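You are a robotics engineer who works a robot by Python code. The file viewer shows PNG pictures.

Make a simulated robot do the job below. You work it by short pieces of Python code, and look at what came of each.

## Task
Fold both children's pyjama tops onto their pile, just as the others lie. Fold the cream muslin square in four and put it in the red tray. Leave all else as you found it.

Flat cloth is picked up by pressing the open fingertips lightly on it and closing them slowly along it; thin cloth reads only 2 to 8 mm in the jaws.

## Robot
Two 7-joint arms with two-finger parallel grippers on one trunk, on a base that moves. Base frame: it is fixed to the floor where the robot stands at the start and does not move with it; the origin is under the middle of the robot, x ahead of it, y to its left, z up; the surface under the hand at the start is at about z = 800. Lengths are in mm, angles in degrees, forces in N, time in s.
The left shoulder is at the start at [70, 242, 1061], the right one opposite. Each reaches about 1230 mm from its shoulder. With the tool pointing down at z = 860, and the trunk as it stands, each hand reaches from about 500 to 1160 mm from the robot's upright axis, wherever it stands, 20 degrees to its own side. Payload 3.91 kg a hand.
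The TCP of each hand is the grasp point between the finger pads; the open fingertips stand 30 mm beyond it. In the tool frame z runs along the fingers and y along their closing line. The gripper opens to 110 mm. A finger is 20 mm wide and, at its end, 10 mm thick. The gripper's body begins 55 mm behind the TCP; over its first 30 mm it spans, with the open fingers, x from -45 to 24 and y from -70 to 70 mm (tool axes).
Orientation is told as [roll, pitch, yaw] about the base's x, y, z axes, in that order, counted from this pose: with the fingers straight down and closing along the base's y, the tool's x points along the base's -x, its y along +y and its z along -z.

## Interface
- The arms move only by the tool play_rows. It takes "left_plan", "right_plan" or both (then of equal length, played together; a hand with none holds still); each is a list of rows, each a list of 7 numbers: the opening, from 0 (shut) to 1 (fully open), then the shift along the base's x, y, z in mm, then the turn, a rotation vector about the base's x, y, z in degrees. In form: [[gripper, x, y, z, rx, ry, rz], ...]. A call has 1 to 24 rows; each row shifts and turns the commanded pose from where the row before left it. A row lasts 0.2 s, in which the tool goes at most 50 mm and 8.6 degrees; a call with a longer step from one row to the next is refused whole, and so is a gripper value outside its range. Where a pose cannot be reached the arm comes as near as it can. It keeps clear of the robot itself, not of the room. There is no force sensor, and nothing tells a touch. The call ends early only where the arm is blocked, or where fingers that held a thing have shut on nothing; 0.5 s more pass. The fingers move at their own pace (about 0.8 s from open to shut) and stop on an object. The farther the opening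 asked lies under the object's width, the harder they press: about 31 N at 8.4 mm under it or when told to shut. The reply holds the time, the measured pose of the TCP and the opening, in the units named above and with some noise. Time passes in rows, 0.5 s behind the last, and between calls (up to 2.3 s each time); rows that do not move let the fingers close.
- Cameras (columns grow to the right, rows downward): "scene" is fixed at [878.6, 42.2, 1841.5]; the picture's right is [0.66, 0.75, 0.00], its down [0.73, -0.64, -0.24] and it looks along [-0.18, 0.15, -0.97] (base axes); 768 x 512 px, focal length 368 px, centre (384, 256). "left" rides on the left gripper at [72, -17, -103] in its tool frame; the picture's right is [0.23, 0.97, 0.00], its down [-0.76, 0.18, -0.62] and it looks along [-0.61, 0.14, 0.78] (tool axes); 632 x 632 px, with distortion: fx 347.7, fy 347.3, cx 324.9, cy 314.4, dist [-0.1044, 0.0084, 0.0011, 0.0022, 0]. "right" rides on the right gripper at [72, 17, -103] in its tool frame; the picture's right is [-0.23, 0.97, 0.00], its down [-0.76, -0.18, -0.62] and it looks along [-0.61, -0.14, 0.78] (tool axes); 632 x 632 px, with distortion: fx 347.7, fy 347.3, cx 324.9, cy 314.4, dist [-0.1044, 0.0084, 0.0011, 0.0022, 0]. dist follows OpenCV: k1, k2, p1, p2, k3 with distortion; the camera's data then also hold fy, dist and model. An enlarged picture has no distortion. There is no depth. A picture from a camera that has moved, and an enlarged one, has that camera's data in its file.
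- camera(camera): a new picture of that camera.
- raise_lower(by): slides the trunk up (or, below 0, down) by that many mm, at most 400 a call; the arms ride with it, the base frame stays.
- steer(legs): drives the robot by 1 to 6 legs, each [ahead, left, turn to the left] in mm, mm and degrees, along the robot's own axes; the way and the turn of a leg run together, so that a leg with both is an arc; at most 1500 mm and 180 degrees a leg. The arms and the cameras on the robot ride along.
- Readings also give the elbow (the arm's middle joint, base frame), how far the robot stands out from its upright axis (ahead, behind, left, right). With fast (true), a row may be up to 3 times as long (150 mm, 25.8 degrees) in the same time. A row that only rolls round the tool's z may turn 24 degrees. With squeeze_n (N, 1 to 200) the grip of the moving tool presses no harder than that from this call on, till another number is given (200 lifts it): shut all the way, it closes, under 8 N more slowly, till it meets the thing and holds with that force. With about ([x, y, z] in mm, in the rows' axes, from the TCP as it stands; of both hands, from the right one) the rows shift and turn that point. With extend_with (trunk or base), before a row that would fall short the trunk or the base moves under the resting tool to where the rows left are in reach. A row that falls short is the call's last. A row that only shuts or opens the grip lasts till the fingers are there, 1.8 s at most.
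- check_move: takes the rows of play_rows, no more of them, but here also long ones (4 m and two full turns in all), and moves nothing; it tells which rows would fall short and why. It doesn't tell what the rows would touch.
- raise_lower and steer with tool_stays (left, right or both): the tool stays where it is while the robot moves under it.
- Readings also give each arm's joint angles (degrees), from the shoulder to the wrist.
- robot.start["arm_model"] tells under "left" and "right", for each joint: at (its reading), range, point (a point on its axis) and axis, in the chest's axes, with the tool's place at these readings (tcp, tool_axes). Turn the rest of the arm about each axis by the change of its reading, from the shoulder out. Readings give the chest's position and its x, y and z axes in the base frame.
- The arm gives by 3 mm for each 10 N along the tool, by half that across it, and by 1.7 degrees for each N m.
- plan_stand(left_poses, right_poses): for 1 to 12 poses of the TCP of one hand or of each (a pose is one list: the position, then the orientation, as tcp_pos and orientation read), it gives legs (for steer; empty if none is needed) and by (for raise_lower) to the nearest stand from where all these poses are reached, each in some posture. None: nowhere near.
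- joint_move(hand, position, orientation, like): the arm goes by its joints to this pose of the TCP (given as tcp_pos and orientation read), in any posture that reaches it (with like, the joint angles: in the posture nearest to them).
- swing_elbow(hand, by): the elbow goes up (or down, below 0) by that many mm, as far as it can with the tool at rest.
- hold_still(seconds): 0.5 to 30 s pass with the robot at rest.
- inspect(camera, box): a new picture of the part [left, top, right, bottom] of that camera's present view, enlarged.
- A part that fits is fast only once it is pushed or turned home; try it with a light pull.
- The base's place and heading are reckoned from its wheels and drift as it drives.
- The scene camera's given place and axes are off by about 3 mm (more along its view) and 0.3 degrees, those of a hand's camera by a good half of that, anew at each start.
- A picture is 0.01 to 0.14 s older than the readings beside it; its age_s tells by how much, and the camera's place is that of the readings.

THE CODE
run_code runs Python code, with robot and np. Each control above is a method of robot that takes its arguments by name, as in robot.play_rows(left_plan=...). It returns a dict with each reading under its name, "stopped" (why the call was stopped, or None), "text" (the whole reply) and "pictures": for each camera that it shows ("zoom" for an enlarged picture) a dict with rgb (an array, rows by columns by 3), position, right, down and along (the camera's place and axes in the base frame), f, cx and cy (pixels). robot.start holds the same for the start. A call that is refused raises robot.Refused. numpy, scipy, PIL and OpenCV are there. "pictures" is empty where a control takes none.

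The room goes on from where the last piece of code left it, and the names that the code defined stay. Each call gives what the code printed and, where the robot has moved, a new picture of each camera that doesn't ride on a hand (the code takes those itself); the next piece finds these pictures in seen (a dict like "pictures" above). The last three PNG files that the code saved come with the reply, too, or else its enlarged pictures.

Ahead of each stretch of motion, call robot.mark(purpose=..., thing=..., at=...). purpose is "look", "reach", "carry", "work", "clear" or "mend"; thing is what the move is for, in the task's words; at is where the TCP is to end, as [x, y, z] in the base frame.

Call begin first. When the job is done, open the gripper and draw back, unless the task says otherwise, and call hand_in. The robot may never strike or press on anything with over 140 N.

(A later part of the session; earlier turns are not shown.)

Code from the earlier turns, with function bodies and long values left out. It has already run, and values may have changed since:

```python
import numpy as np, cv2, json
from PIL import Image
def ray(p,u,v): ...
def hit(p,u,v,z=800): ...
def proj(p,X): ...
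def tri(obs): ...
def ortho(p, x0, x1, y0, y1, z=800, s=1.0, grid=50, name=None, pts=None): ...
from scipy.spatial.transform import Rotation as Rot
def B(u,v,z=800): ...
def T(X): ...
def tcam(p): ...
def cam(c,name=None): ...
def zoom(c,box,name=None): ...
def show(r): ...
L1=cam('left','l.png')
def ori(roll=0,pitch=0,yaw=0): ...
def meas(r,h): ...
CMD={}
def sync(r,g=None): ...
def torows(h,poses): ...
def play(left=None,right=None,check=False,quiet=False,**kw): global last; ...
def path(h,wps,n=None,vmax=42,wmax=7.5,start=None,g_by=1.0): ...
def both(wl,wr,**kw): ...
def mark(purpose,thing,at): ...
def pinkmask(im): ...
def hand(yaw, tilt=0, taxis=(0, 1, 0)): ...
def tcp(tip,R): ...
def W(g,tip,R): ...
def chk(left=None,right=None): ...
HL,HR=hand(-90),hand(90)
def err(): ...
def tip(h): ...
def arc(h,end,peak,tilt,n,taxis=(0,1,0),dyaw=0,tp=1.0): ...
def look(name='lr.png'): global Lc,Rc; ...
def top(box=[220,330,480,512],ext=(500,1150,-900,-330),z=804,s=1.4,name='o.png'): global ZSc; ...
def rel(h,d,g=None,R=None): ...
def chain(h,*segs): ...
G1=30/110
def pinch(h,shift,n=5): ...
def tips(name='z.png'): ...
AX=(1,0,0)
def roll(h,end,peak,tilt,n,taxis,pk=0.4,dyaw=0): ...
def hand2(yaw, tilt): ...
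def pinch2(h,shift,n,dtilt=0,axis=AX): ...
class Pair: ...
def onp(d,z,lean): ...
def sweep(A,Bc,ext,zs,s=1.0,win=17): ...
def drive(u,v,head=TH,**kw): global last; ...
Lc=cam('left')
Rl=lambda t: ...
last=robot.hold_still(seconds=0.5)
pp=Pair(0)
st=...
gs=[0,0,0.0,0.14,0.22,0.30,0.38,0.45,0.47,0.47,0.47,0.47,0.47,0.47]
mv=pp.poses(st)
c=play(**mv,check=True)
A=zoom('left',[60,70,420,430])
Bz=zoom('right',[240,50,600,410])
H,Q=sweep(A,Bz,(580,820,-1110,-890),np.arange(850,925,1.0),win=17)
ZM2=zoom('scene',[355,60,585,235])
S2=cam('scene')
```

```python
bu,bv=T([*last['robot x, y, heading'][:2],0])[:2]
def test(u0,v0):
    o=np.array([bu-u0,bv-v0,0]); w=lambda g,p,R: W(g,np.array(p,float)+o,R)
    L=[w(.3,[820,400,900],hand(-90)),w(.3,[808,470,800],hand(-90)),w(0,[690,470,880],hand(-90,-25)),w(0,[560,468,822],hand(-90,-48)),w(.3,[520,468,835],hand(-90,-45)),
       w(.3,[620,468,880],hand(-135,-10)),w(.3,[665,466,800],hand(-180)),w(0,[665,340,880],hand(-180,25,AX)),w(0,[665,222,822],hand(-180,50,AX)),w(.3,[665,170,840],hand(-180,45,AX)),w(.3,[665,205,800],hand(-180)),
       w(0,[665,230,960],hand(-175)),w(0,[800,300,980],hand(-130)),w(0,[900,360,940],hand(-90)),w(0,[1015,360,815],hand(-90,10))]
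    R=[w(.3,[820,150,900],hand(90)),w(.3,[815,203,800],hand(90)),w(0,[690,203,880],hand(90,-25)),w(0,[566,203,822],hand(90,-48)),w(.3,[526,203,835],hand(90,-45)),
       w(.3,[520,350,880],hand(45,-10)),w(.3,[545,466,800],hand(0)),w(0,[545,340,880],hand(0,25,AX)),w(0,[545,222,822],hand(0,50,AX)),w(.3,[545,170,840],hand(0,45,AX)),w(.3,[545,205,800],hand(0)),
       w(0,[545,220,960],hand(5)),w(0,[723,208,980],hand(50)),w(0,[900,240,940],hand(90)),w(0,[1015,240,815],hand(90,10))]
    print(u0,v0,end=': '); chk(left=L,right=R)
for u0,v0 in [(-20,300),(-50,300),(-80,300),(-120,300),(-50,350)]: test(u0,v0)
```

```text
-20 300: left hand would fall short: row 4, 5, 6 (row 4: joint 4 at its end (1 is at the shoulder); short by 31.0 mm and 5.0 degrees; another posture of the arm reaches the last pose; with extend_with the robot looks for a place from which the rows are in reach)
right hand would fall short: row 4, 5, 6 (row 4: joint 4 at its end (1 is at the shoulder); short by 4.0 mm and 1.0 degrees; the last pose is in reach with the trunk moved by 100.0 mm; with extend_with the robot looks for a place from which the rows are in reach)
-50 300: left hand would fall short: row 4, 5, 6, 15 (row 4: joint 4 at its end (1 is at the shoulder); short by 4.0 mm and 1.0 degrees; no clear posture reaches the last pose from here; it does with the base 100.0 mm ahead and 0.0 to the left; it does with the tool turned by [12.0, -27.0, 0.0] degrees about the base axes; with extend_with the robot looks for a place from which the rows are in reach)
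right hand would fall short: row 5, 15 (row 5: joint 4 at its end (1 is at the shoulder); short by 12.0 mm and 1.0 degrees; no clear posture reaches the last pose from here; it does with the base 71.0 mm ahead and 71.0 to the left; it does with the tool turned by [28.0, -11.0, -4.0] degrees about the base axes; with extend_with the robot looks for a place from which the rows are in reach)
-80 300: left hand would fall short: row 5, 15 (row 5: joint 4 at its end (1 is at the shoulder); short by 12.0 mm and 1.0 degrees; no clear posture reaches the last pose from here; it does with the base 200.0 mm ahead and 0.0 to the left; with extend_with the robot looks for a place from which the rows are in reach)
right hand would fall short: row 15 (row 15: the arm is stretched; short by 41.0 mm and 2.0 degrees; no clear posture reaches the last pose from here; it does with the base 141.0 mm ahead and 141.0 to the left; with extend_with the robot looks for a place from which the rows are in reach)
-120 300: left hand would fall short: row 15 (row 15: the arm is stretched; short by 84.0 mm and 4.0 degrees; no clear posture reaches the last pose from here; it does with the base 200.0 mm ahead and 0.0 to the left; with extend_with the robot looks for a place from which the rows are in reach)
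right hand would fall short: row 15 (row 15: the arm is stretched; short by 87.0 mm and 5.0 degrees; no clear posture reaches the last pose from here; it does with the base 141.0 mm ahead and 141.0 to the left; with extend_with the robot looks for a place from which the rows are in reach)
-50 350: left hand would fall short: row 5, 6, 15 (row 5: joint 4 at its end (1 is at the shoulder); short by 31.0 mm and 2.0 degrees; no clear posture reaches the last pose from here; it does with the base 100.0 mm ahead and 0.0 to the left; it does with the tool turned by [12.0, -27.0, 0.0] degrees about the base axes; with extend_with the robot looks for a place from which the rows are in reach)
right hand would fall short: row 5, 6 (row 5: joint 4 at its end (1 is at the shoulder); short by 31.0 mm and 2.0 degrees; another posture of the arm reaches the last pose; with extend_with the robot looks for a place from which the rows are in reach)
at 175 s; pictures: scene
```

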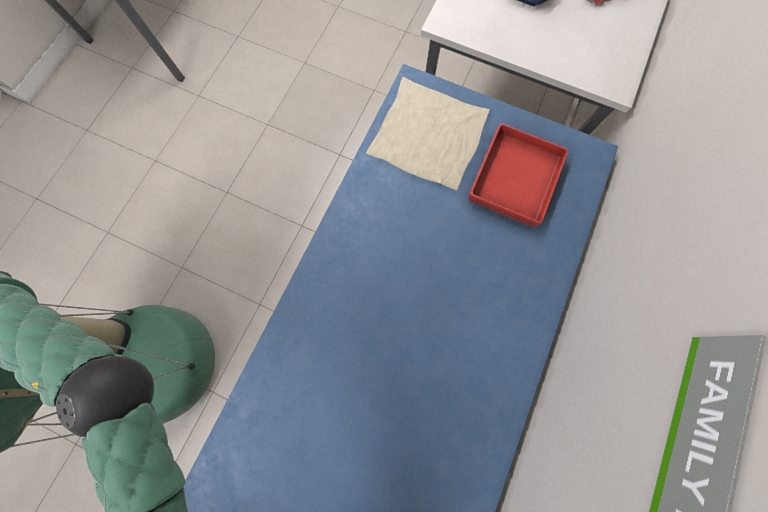

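```python
mark('reach','cream muslin square: far corners',[808,470,830])
drive(-125,330,24.6)
mv=both([W(G1,[795,400,925],hand(-89,3)),W(G1,[806,470,845],HL)],[W(G1,[803,170,915],hand(92,3)),W(G1,[812,203,845],HR)])
c=play(**mv,check=True)
if 'every row' in c['text']:
    play(**mv); err(); look()
    a=ortho(Lc,720,900,340,540,z=801,s=3,grid=20); b=ortho(Rc,720,900,120,320,z=801,s=3,grid=20)
    Image.fromarray(np.hstack([a,b])).save('o.png')
```

```text
left [ 789.2  243.  1002.5] [-10.5, -0.3, -85.1] open 52.0 J [112.4, 6.7, -115.4, 62.4, 128.7, -87.3, -36.2] elb [ 463.  608. 1253.]
right [ 801.5  102.  1002.3] [10.0, 0.2, 95.0] open 52.7 J [105.5, 32.4, -101.2, 72.1, 108.0, -99.5, -57.3] elb [ 401. -165. 1181.]
t 180.7 stopped None base [-119.9  348.5] 23.4 chest 1060.2
left 9 max step 37.3 2.1
right 9 max step 22.9 2.2
every row is in reach
left [805.4 471.8 874.7] [-0.2, 0.0, -90.0] open 30.9 J [110.9, 26.2, -123.2, 80.0, 113.4, -71.1, -44.3] elb [ 434.  790. 1221.]
right [811.7 204.  874.9] [-0.1, 0.0, 89.9] open 30.6 J [99.1, 28.2, -103.4, 77.4, 99.3, -82.5, -43.4] elb [ 430. -130. 1131.]
t 183.1 stopped None base [-120.   348.1] 23.4 chest 1060.4
{'left': array([-0.6,  1.8, -0.3]), 'right': array([-0.3,  1. , -0.1])}
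at 183 s; pictures: scene, lr.png, o.png
```

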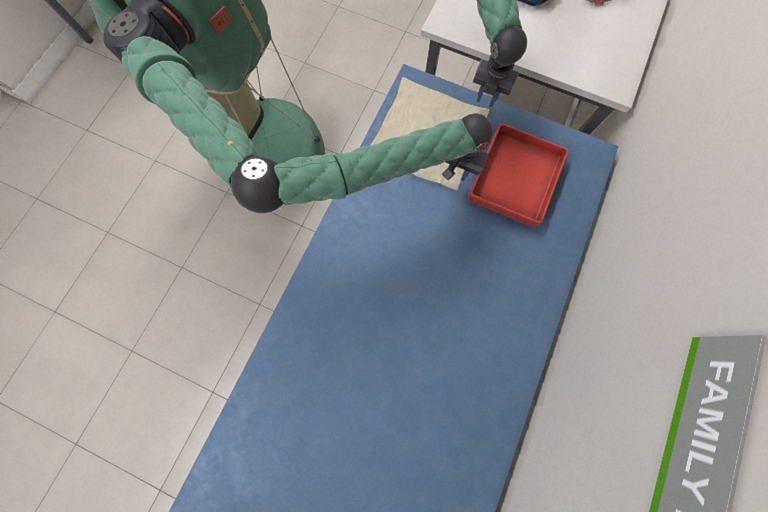

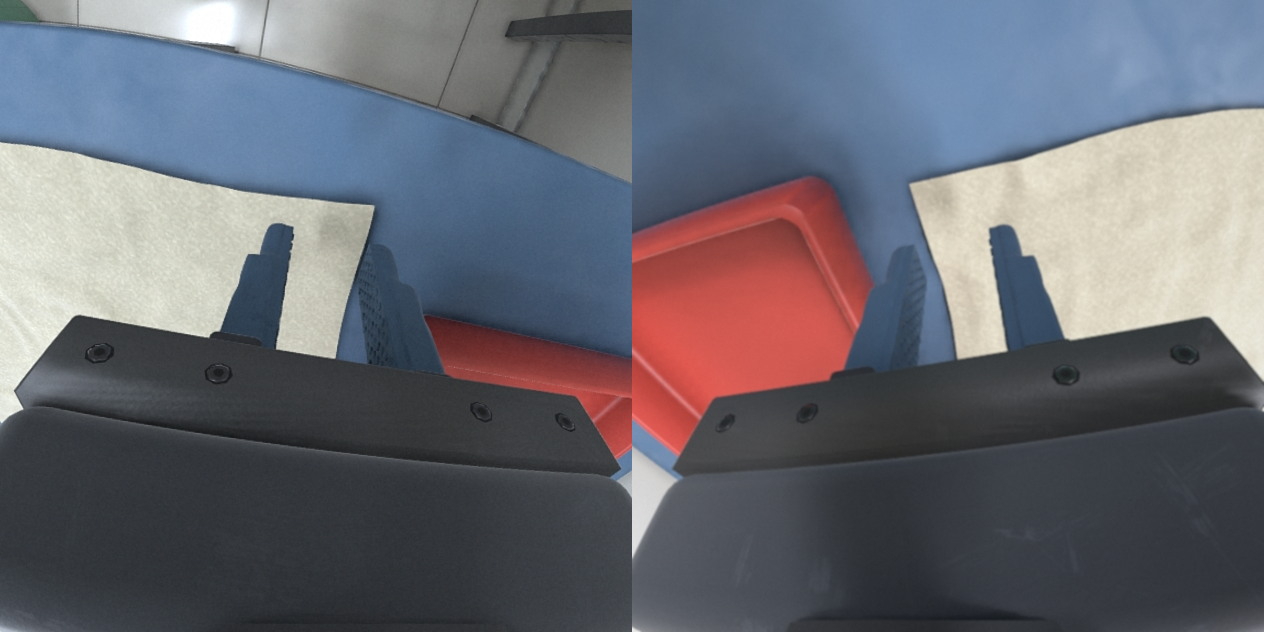

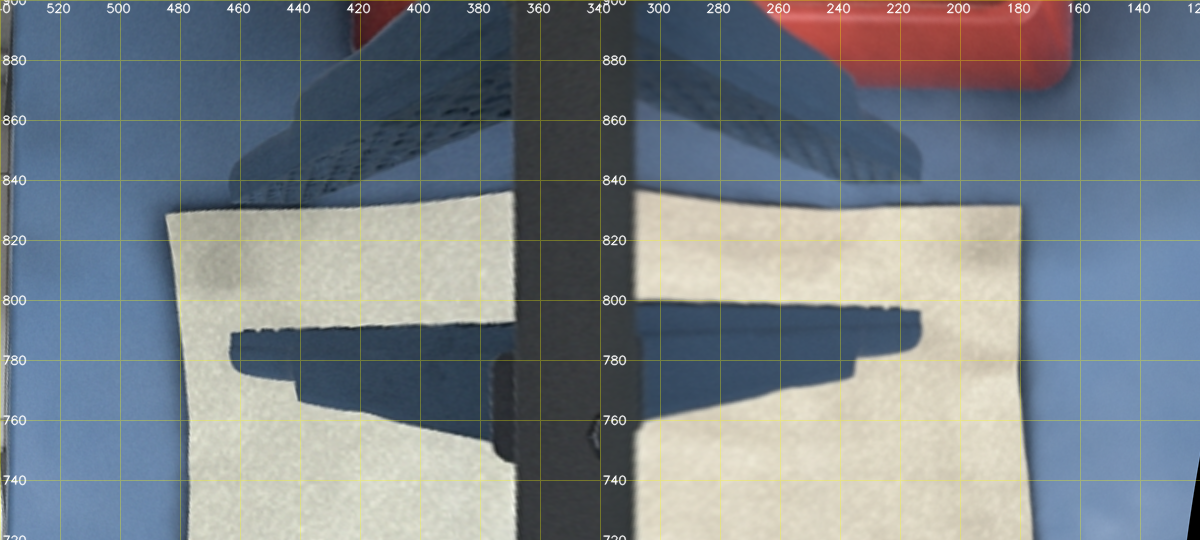

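```python
for h in CMD: CMD[h]['p']=meas(last,h)[0]
mv={}
for h,p,R in (('left',[807.5,466,0],HL),('right',[810,198,0],HR)):
    p=np.array(p,float); mv[h]=path(h,[W(G1,p+[0,0,810],R)],n=3)+[W(G1,p+[0,0,802],R),W(G1,p+[0,0,799],R)]
play(**mv,quiet=True); err()
e=[meas(last,h)[0][2]-CMD[h]['p'][2] for h in CMD]
if min(e)>1.2 and max(e)<4.5:
    play(left=pinch('left',[-14,0,0],6),right=pinch('right',[-14,0,0],6)); err()
MB=[355,60,585,235]; ME=(470,1150,100,560)
tips(); top(MB,ME,z=801,s=1.5);
```

```text
{'left': array([ 0.2, -0.6,  2.3]), 'right': array([-0.3,  0. ,  2.3])}
left [793.7 464.8 831.3] [0.1, -0.2, -90.1] open 2.0 J [108.8, 26.2, -124.0, 81.9, 111.3, -67.9, -42.3] elb [ 441.  789. 1203.]
right [795.6 198.5 831.4] [-0.1, -0.2, 90.0] open 1.4 J [96.9, 29.7, -104.3, 80.3, 97.3, -79.8, -42.0] elb [ 426. -143. 1111.]
t 186.4 stopped None base [-120.   348.1] 23.4 chest 1061.1
{'left': array([ 0.2, -1.2,  2.3]), 'right': array([-0.4,  0.5,  2.4])}
at 186 s; pictures: scene, z.png, o.png
```

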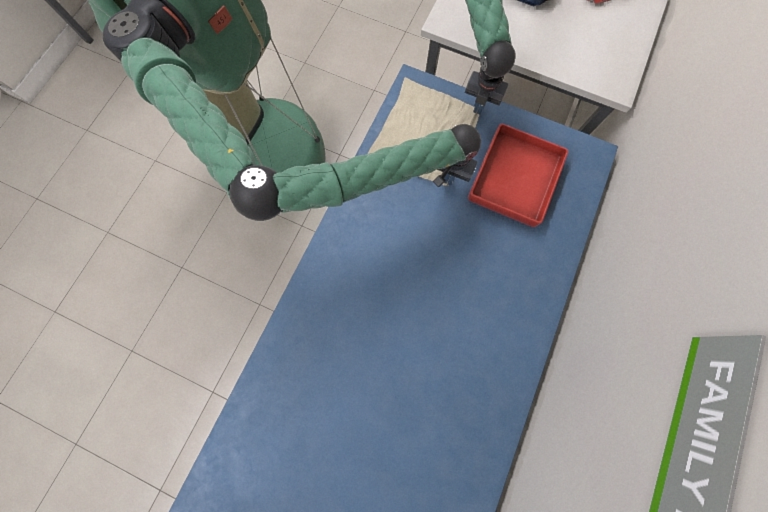

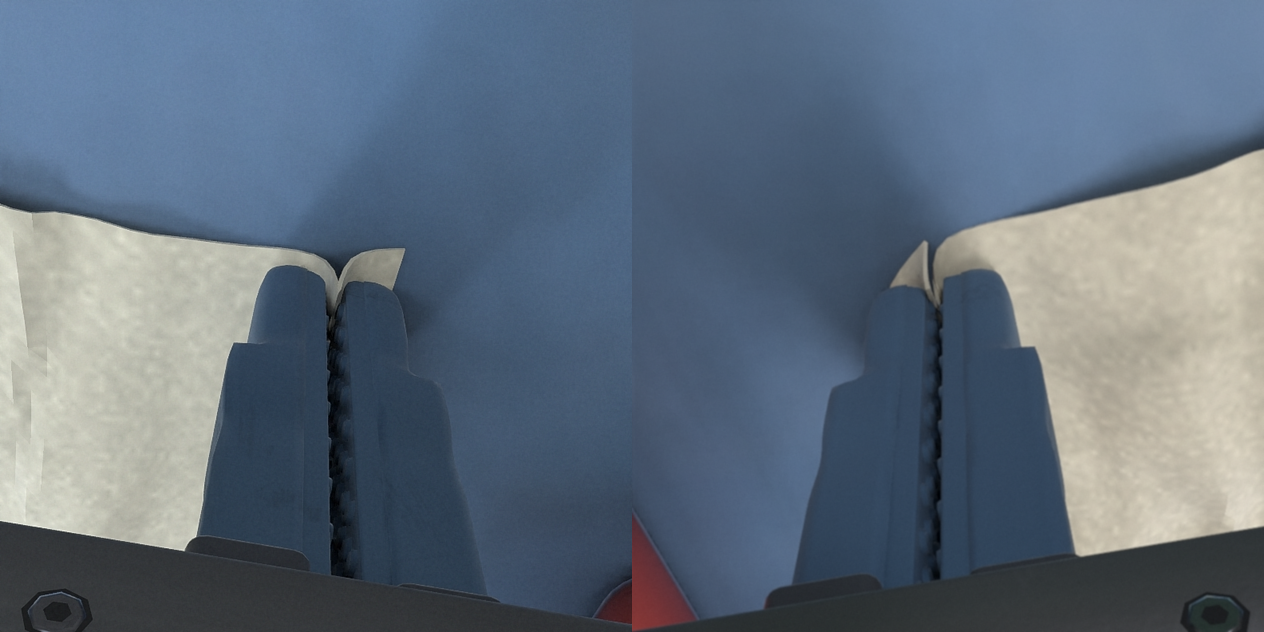

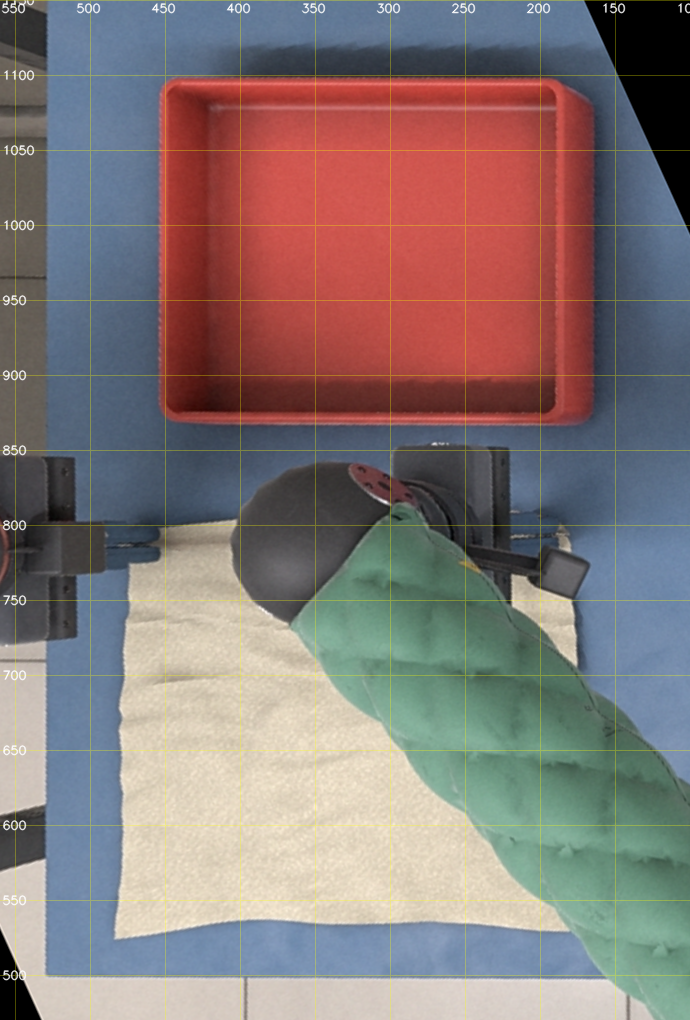

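```python
mv=dict(left=arc('left',[575,469,824],62,-50,14),right=arc('right',[574,200,824],62,-50,14))
c=play(**mv,check=True)
if 'every row' in c['text']:
    mark('work','cream muslin square: first fold',[552,469,843])
    play(**mv); err(); look(); top(MB,ME,z=801,s=1.5); tips()
```

```text
left 14 max step 26.6 4.2
right 14 max step 27.0 4.2
every row is in reach
left [552.7 469.2 844. ] [49.9, -0.2, -90.2] open 2.0 J [110.3, 42.3, -124.8, 135.2, 32.8, -74.4, 20.2] elb [ 366.  922. 1186.]
right [551.3 200.3 843.8] [-49.8, 0.2, 90.2] open 1.4 J [99.3, 46.9, -112.5, 134.7, 31.5, -77.3, 9.5] elb [ 329. -276. 1110.]
t 190.1 stopped None base [-120.   348.1] 23.4 chest 1059.5
{'left': array([0.7, 0.2, 0.7]), 'right': array([0.3, 0.3, 0.5])}
at 190 s; pictures: scene, lr.png, o.png, z.png
```

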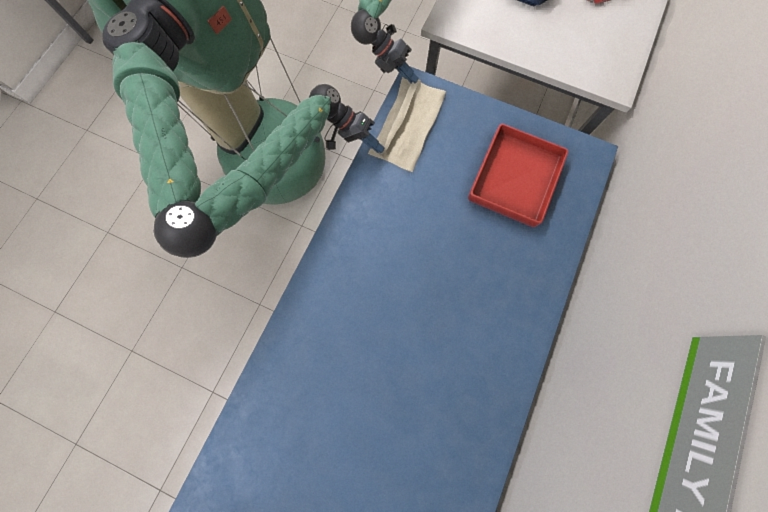

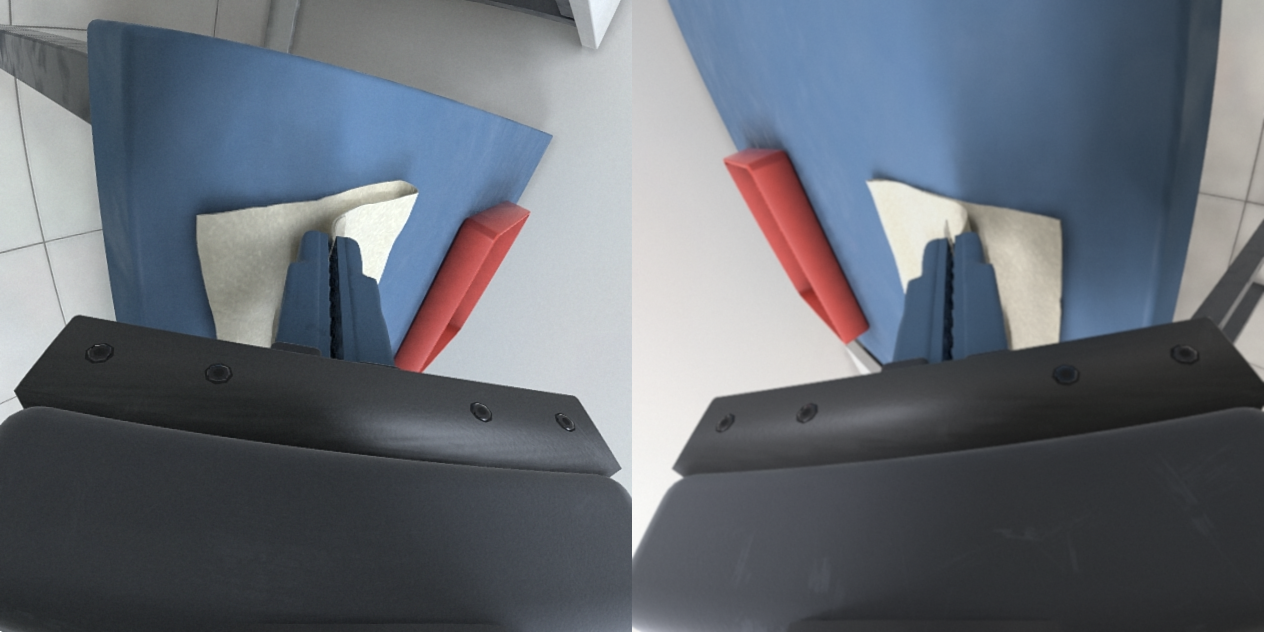

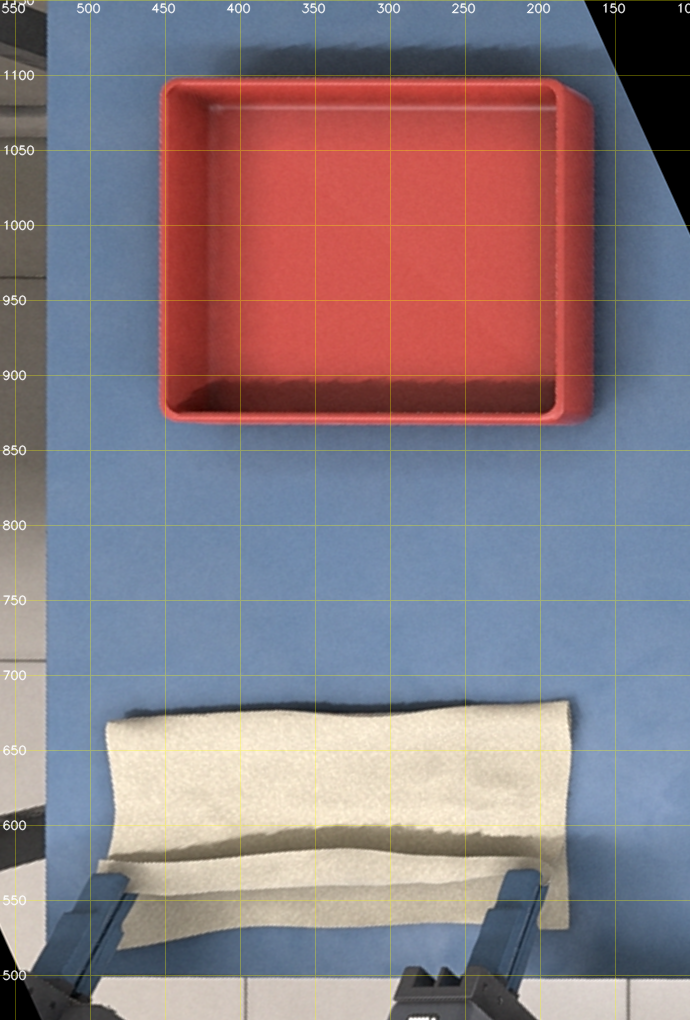

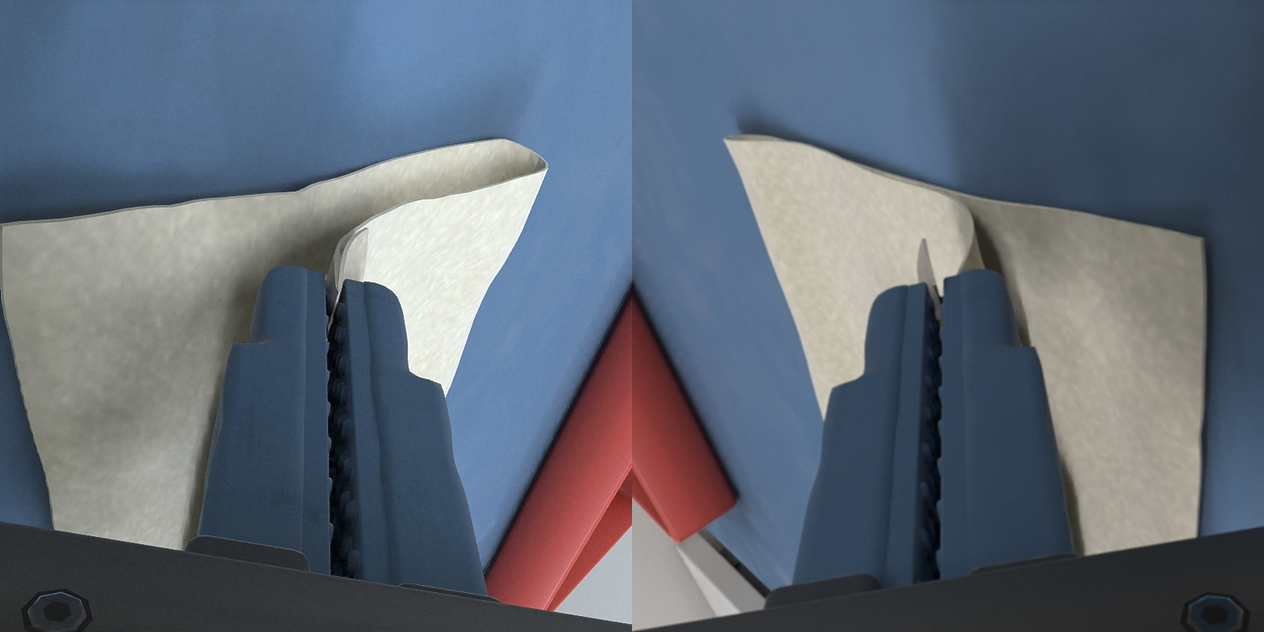

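```python
mark('clear','cream muslin square',[600,465,890])
mv={}
for h,ex in (('left',5),('right',2)):
    mv[h]=[rel(h,[-ex,0,0]),rel(h,[-ex-2,0,0],g=0.12),rel(h,[-ex-6,0,1],g=0.2),rel(h,[-ex-16,0,2],g=0.23),rel(h,[-ex-32,0,6],g=0.25)]
mv['left']+=path('left',[W(G1,[540,472,860],hand(-95,-38)),W(G1,[610,475,890],hand(-120,-12))],n=9,start=mv['left'][-1])
mv['right']+=path('right',[W(G1,[535,215,860],hand(85,-38)),W(G1,[540,290,890],hand(60,-12))],n=9,start=mv['right'][-1])
c=play(**mv,check=True)
if 'every row' in c['text']:
    play(**mv); look(); top(MB,ME,z=801,s=1.5)
    ortho(Lc,490,720,300,540,z=803,s=3,grid=20,name='o2.png')
```

```text
left 14 max step 19.6 6.7
right 14 max step 20.4 6.7
every row is in reach
left [604.7 475.4 919.8] [10.4, 5.6, -119.3] open 30.9 J [120.1, 40.3, -120.9, 116.5, 94.1, -67.1, -46.8] elb [ 348.  906. 1263.]
right [534.4 290.3 920. ] [-10.5, -5.9, 60.6] open 30.3 J [102.9, 36.6, -98.4, 121.8, 86.0, -82.7, 24.2] elb [ 385. -198. 1158.]
t 193.8 stopped None base [-120.   348.1] 23.4 chest 1060.9
at 194 s; pictures: scene, lr.png, o.png, o2.png
```

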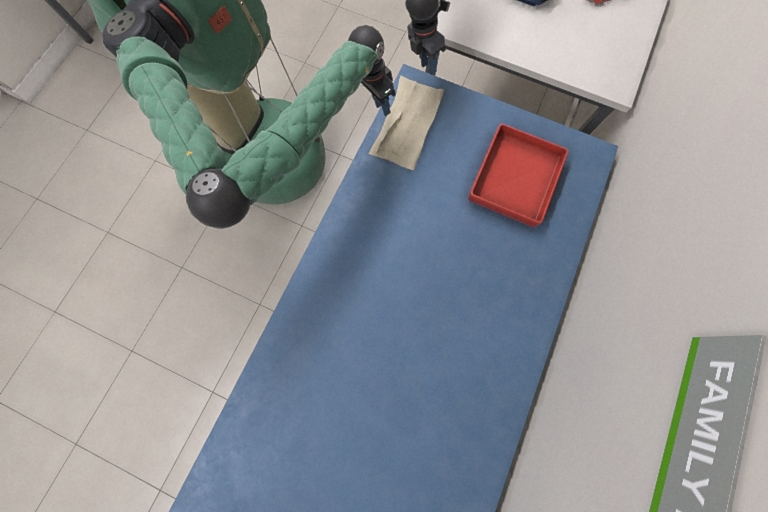

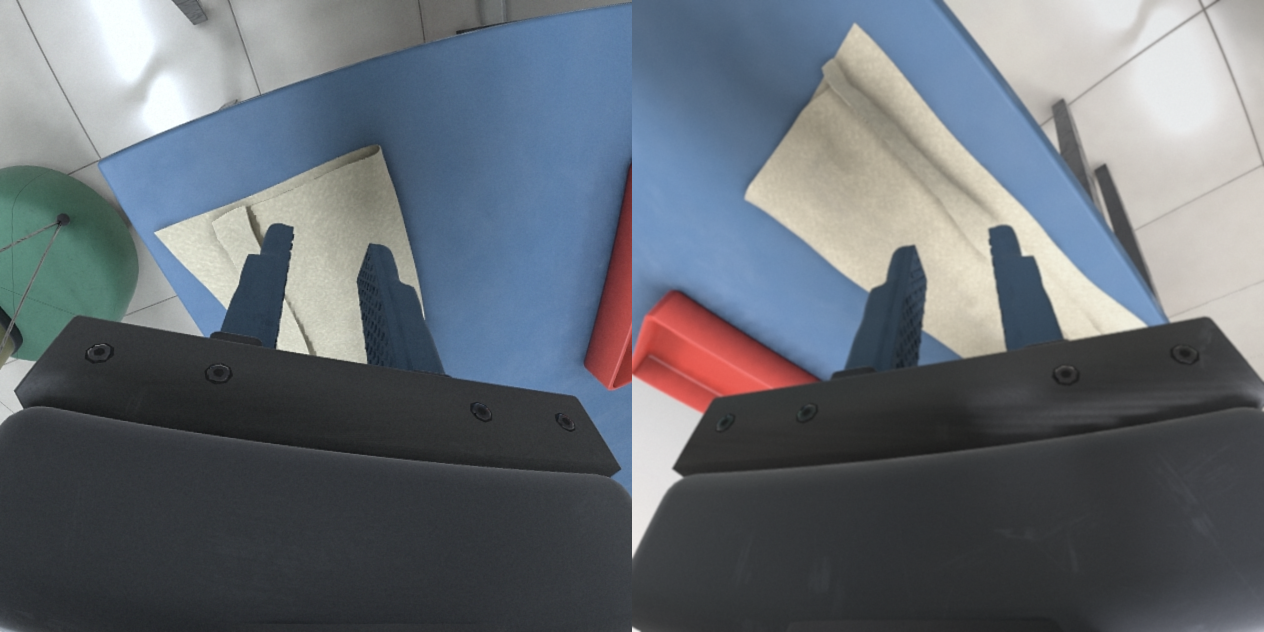

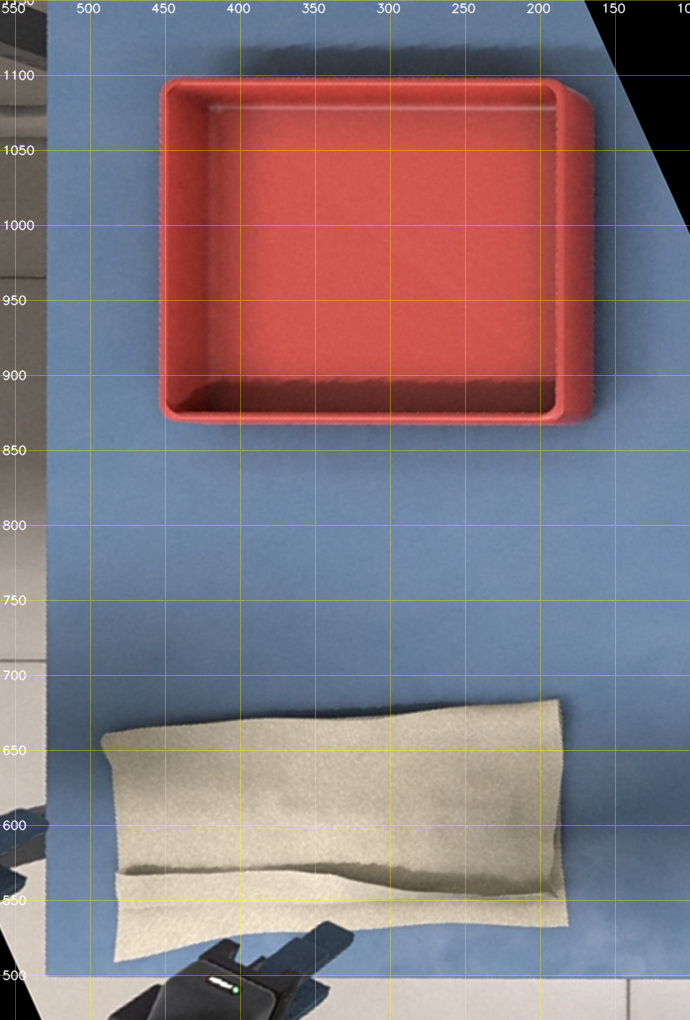

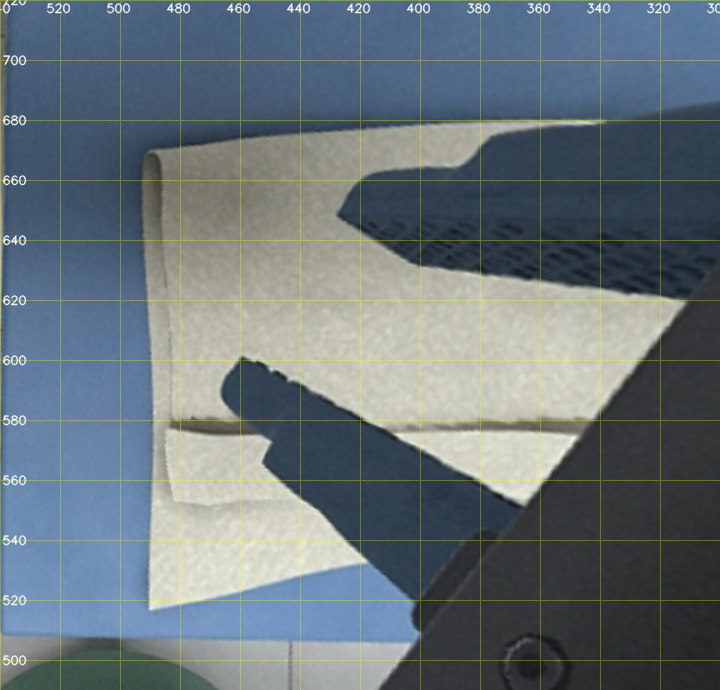

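```python
A=zoom('left',[140,130,400,390]); Bz=zoom('right',[120,10,460,350]); Image.fromarray(np.hstack([A['rgb'],Bz['rgb']])).save('z.png')
Rc=cam('right'); ortho(Rc,490,720,150,450,z=803,s=3,grid=20,name='o2.png')
Zs=zoom('scene',[360,70,460,180],'zs.png')
```

```text
at 194 s; pictures: z.png, o2.png, zs.png
```

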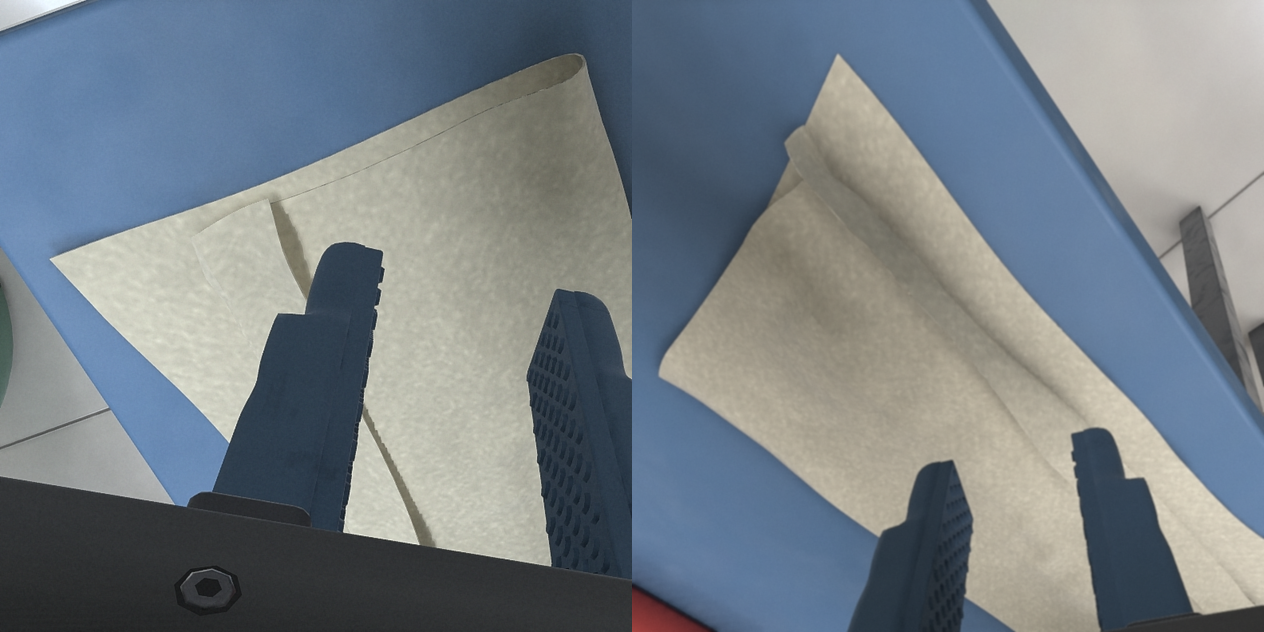

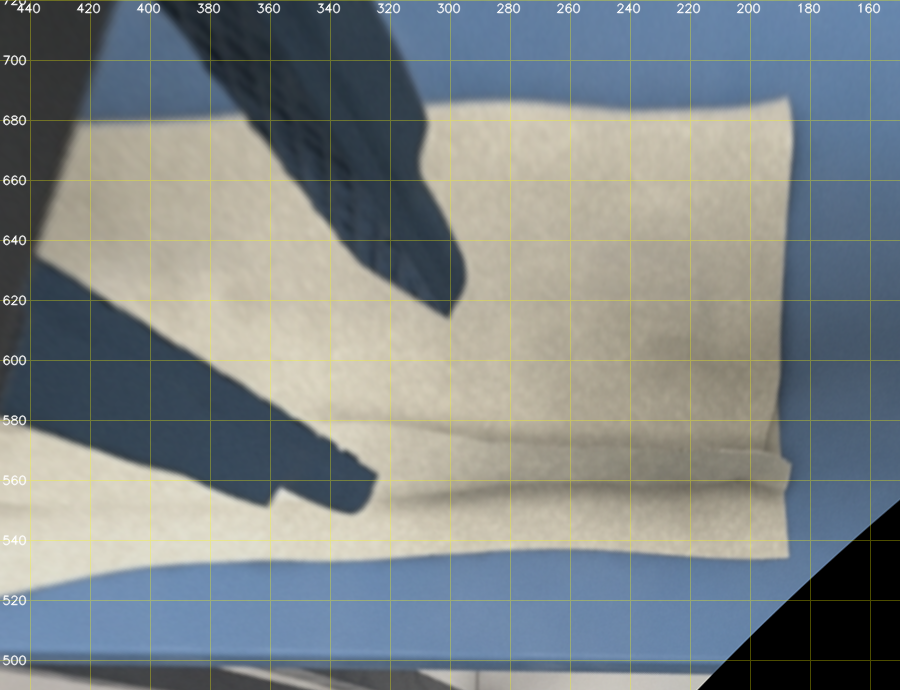

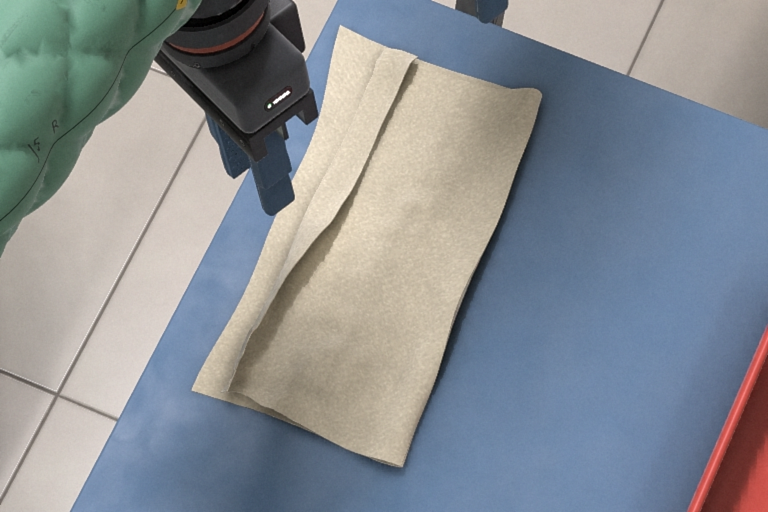

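```python
th=1.6; sn=np.sin(np.radians(th)); w0=5.
mark('mend','cream muslin square: smooth the turned-back edge',[565,430,831])
mv={}
st={'left':(596,430,hand(-90,th)),'right':(590,250,hand(90,th))}
ap=both([W(w0/110,[599,436,840],st['left'][2]),W(w0/110,[596,430,813],st['left'][2])],[W(w0/110,[588,256,845],st['right'][2]),W(w0/110,[590,250,813],st['right'][2])],vmax=30)
for h,(u,v,R) in st.items():
    l=ap[h]+[W(w0/110,[u,v,804.5],R),W(w0/110,[u,v,801],R),W(w0/110,[u,v,801],R)]
    n=8
    for k in range(1,n+2):
        ws=w0+66*min(1,k/n); wg=w0+66*np.clip((k-0.6)/n,0,1)
        l.append(W(wg/110,[u-(ws-w0)/2,v,800.8+(ws/2+5)*sn],R))
    mv[h]=l
c=play(**mv,check=True)
if 'every row' in c['text']:
    play(**mv); err(); look(); top(MB,ME,z=801,s=1.5); zoom('scene',[360,70,460,180],'zs.png')
```

```text
left 20 max step 26.6 6.7
right 20 max step 27.3 6.9
every row is in reach
left [563.9 430.6 832.5] [-1.2, -0.2, -90.0] open 71.1 J [114.3, 34.2, -123.3, 115.0, 102.1, -65.0, -16.7] elb [ 394.  859. 1234.]
right [557.9 249.6 832.6] [1.3, 0.0, 90.0] open 70.7 J [96.0, 38.8, -100.7, 114.8, 92.1, -82.0, -15.9] elb [ 382. -216. 1101.]
t 198.2 stopped None base [-120.   348.1] 23.4 chest 1060.4
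{'left': array([0.1, 0.6, 0.6]), 'right': array([ 0. , -0.4,  0.7])}
at 198 s; pictures: scene, lr.png, o.png, zs.png
```

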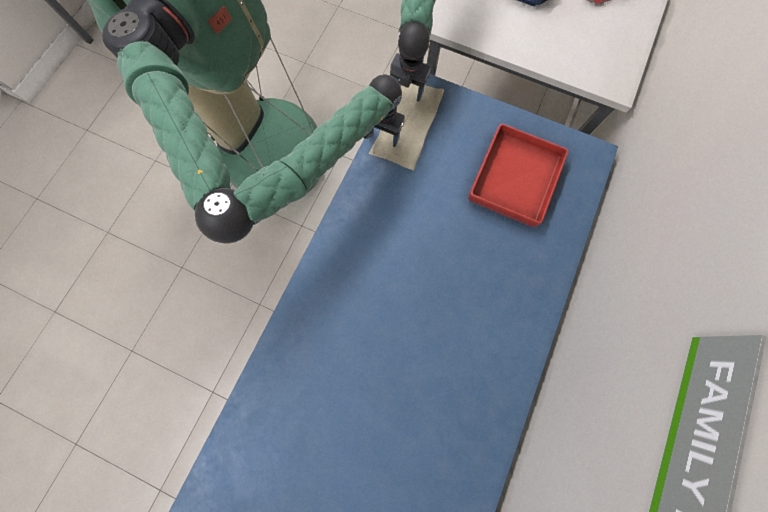

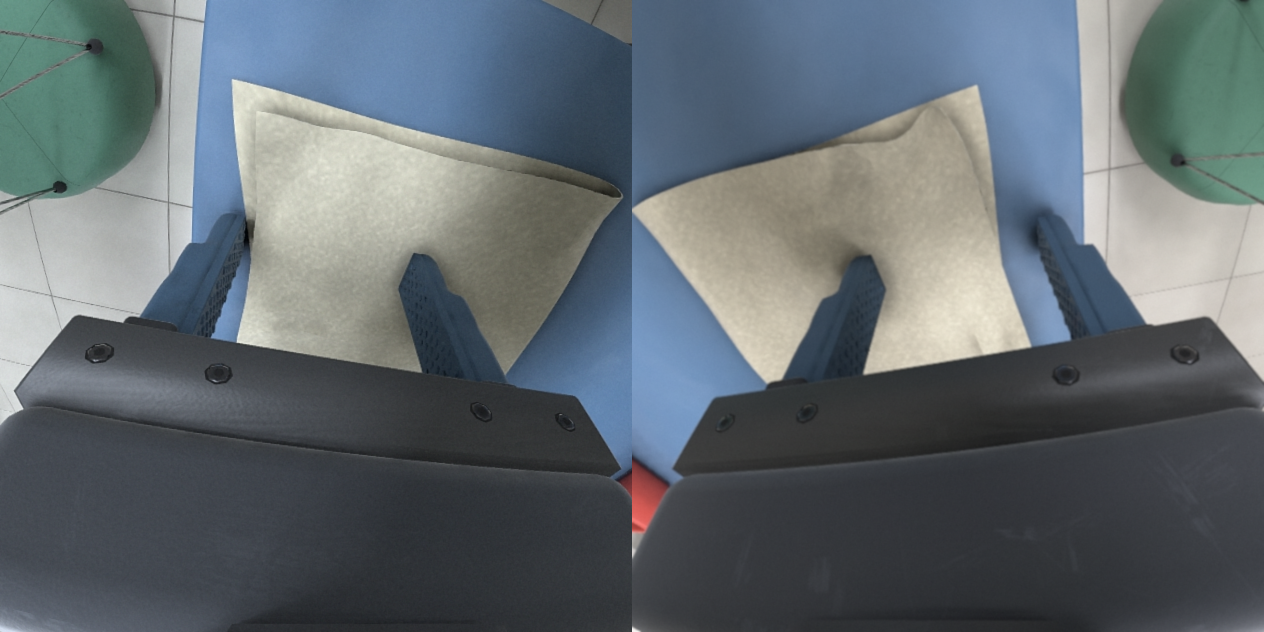

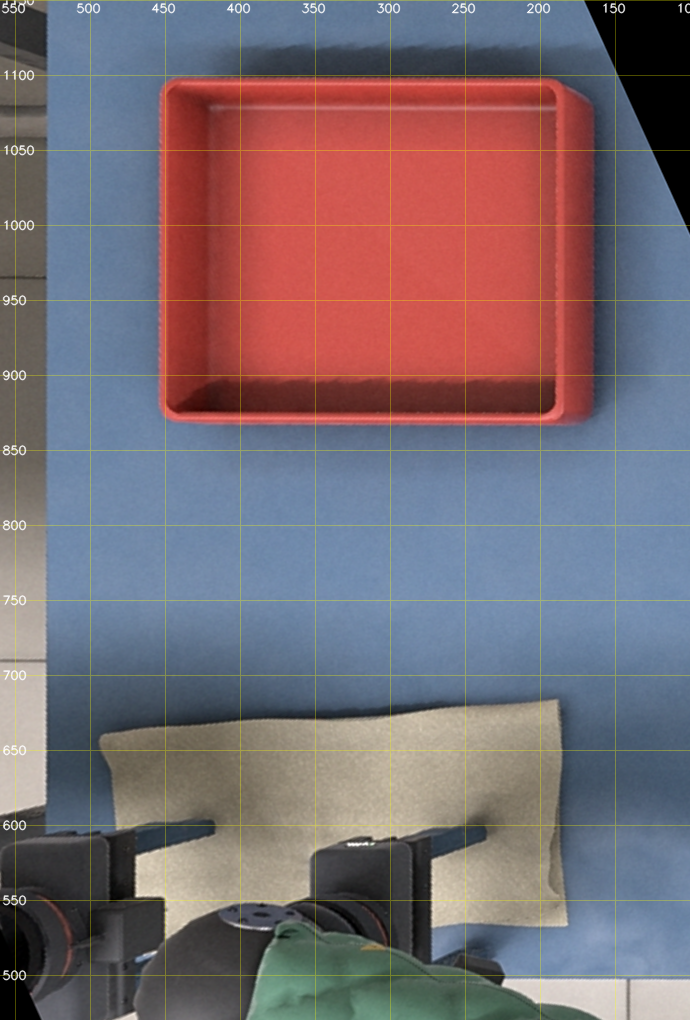

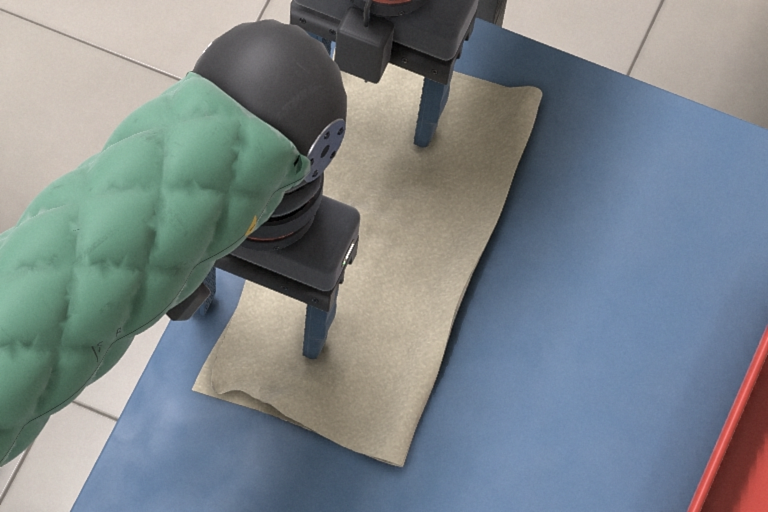

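```python
def hl(yaw,lean_out,tilt=0): return Rot.from_rotvec([tilt,0,0],degrees=True)*Rot.from_rotvec([0,lean_out,0],degrees=True)*ori(0,0,yaw)
HLm,HRm=hl(-179,3),hl(1,-3)
pl=np.array([657,465,0.]); pr_=np.array([540,462,0.])
mv=both([W(.6,[568,432,835],hand(-93,2)),W(.4,[640,460,865],hand(-140,3)),W(G1,pl+[0,0,845],HLm),W(G1,pl+[0,0,812],HLm)],
        [W(.6,[557,254,835],hand(87,0)),W(.4,[535,350,865],hand(45,-3)),W(G1,pr_+[-3,-6,845],HRm),W(G1,pr_+[0,0,812],HRm)])
for z in (804,800.3): mv['left'].append(W(G1,pl+[0,0,z],HLm)); mv['right'].append(W(G1,pr_+[0,0,z],HRm))
c=play(**mv,check=True)
if 'every row' in c['text']:
    mark('reach','cream muslin square: left end',[658,465,830])
    play(**mv); err(); look()
```

```text
left 17 max step 28.7 7.4
right 17 max step 29.3 7.4
every row is in reach
left [659.2 466.4 832. ] [-0.1, -3.2, -178.9] open 27.5 J [105.9, 36.4, -114.6, 101.8, 102.2, -74.3, -117.1] elb [ 405.  874. 1170.]
right [538.9 462.9 832.1] [-0.2, -3.0, 1.1] open 29.6 J [97.2, 16.7, -101.3, 107.5, 90.3, -79.2, 88.0] elb [ 468.  -27. 1120.]
t 202.6 stopped None base [-120.   348.1] 23.4 chest 1060.0
{'left': array([0.6, 1.4, 1.7]), 'right': array([0.5, 0.9, 1.8])}
at 203 s; pictures: scene, lr.png
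```

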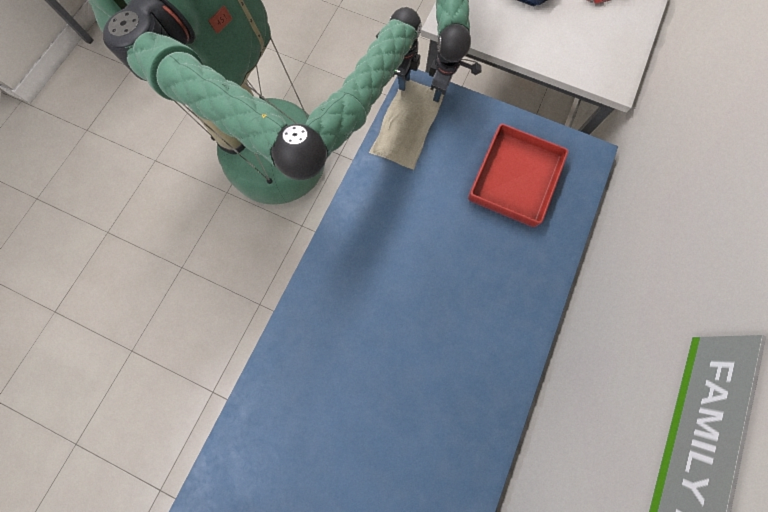

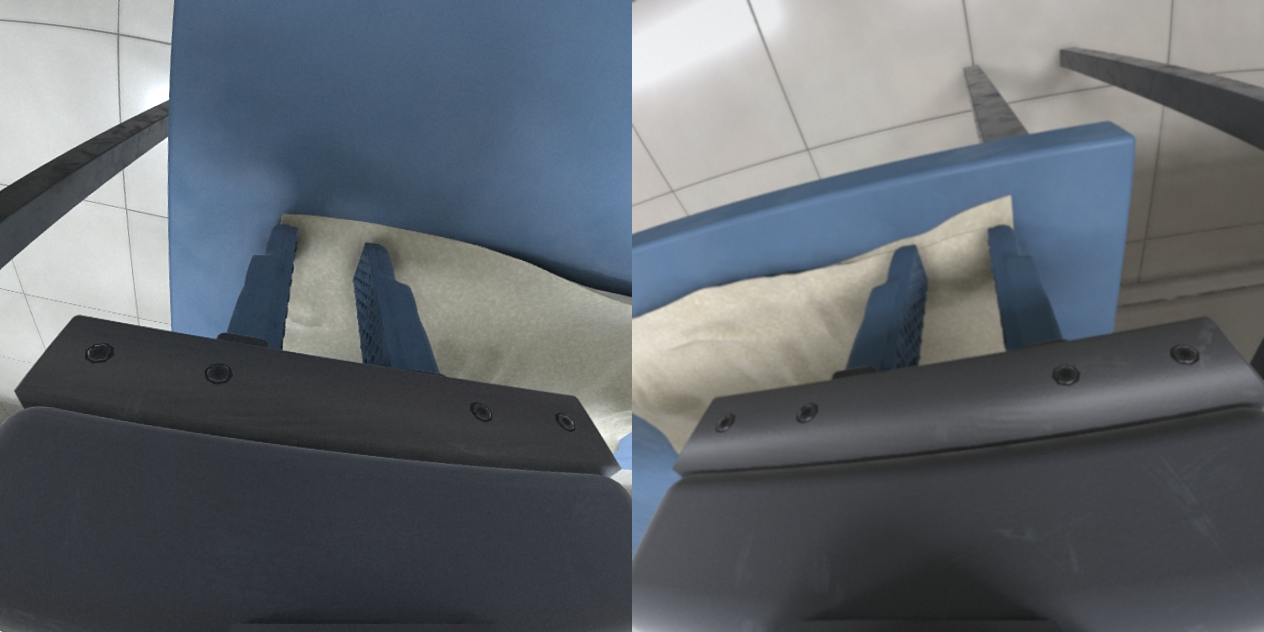

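```python
play(left=pinch('left',[0,-13,-0.3],6),right=pinch('right',[0,-13,-0.3],6)); err(); tips(); top(MB,ME,z=801,s=1.5); print(tip('left'),tip('right'))
```

```text
left [659.  453.1 832.3] [-0.2, -3.2, -178.8] open 5.8 J [105.5, 35.2, -114.1, 101.4, 102.2, -74.4, -116.1] elb [ 412.  864. 1170.]
right [539.5 449.7 832.2] [-0.1, -3.0, 1.0] open 2.0 J [97.2, 18.2, -101.3, 108.4, 90.1, -79.2, 87.6] elb [ 465.  -41. 1119.]
t 204.2 stopped None base [-120.   348.1] 23.4 chest 1060.0
{'left': array([0.5, 1.1, 2.3]), 'right': array([1.1, 0.7, 2.2])}
[657. 452. 800.] [540. 449. 800.]
at 204 s; pictures: scene, z.png, o.png
```

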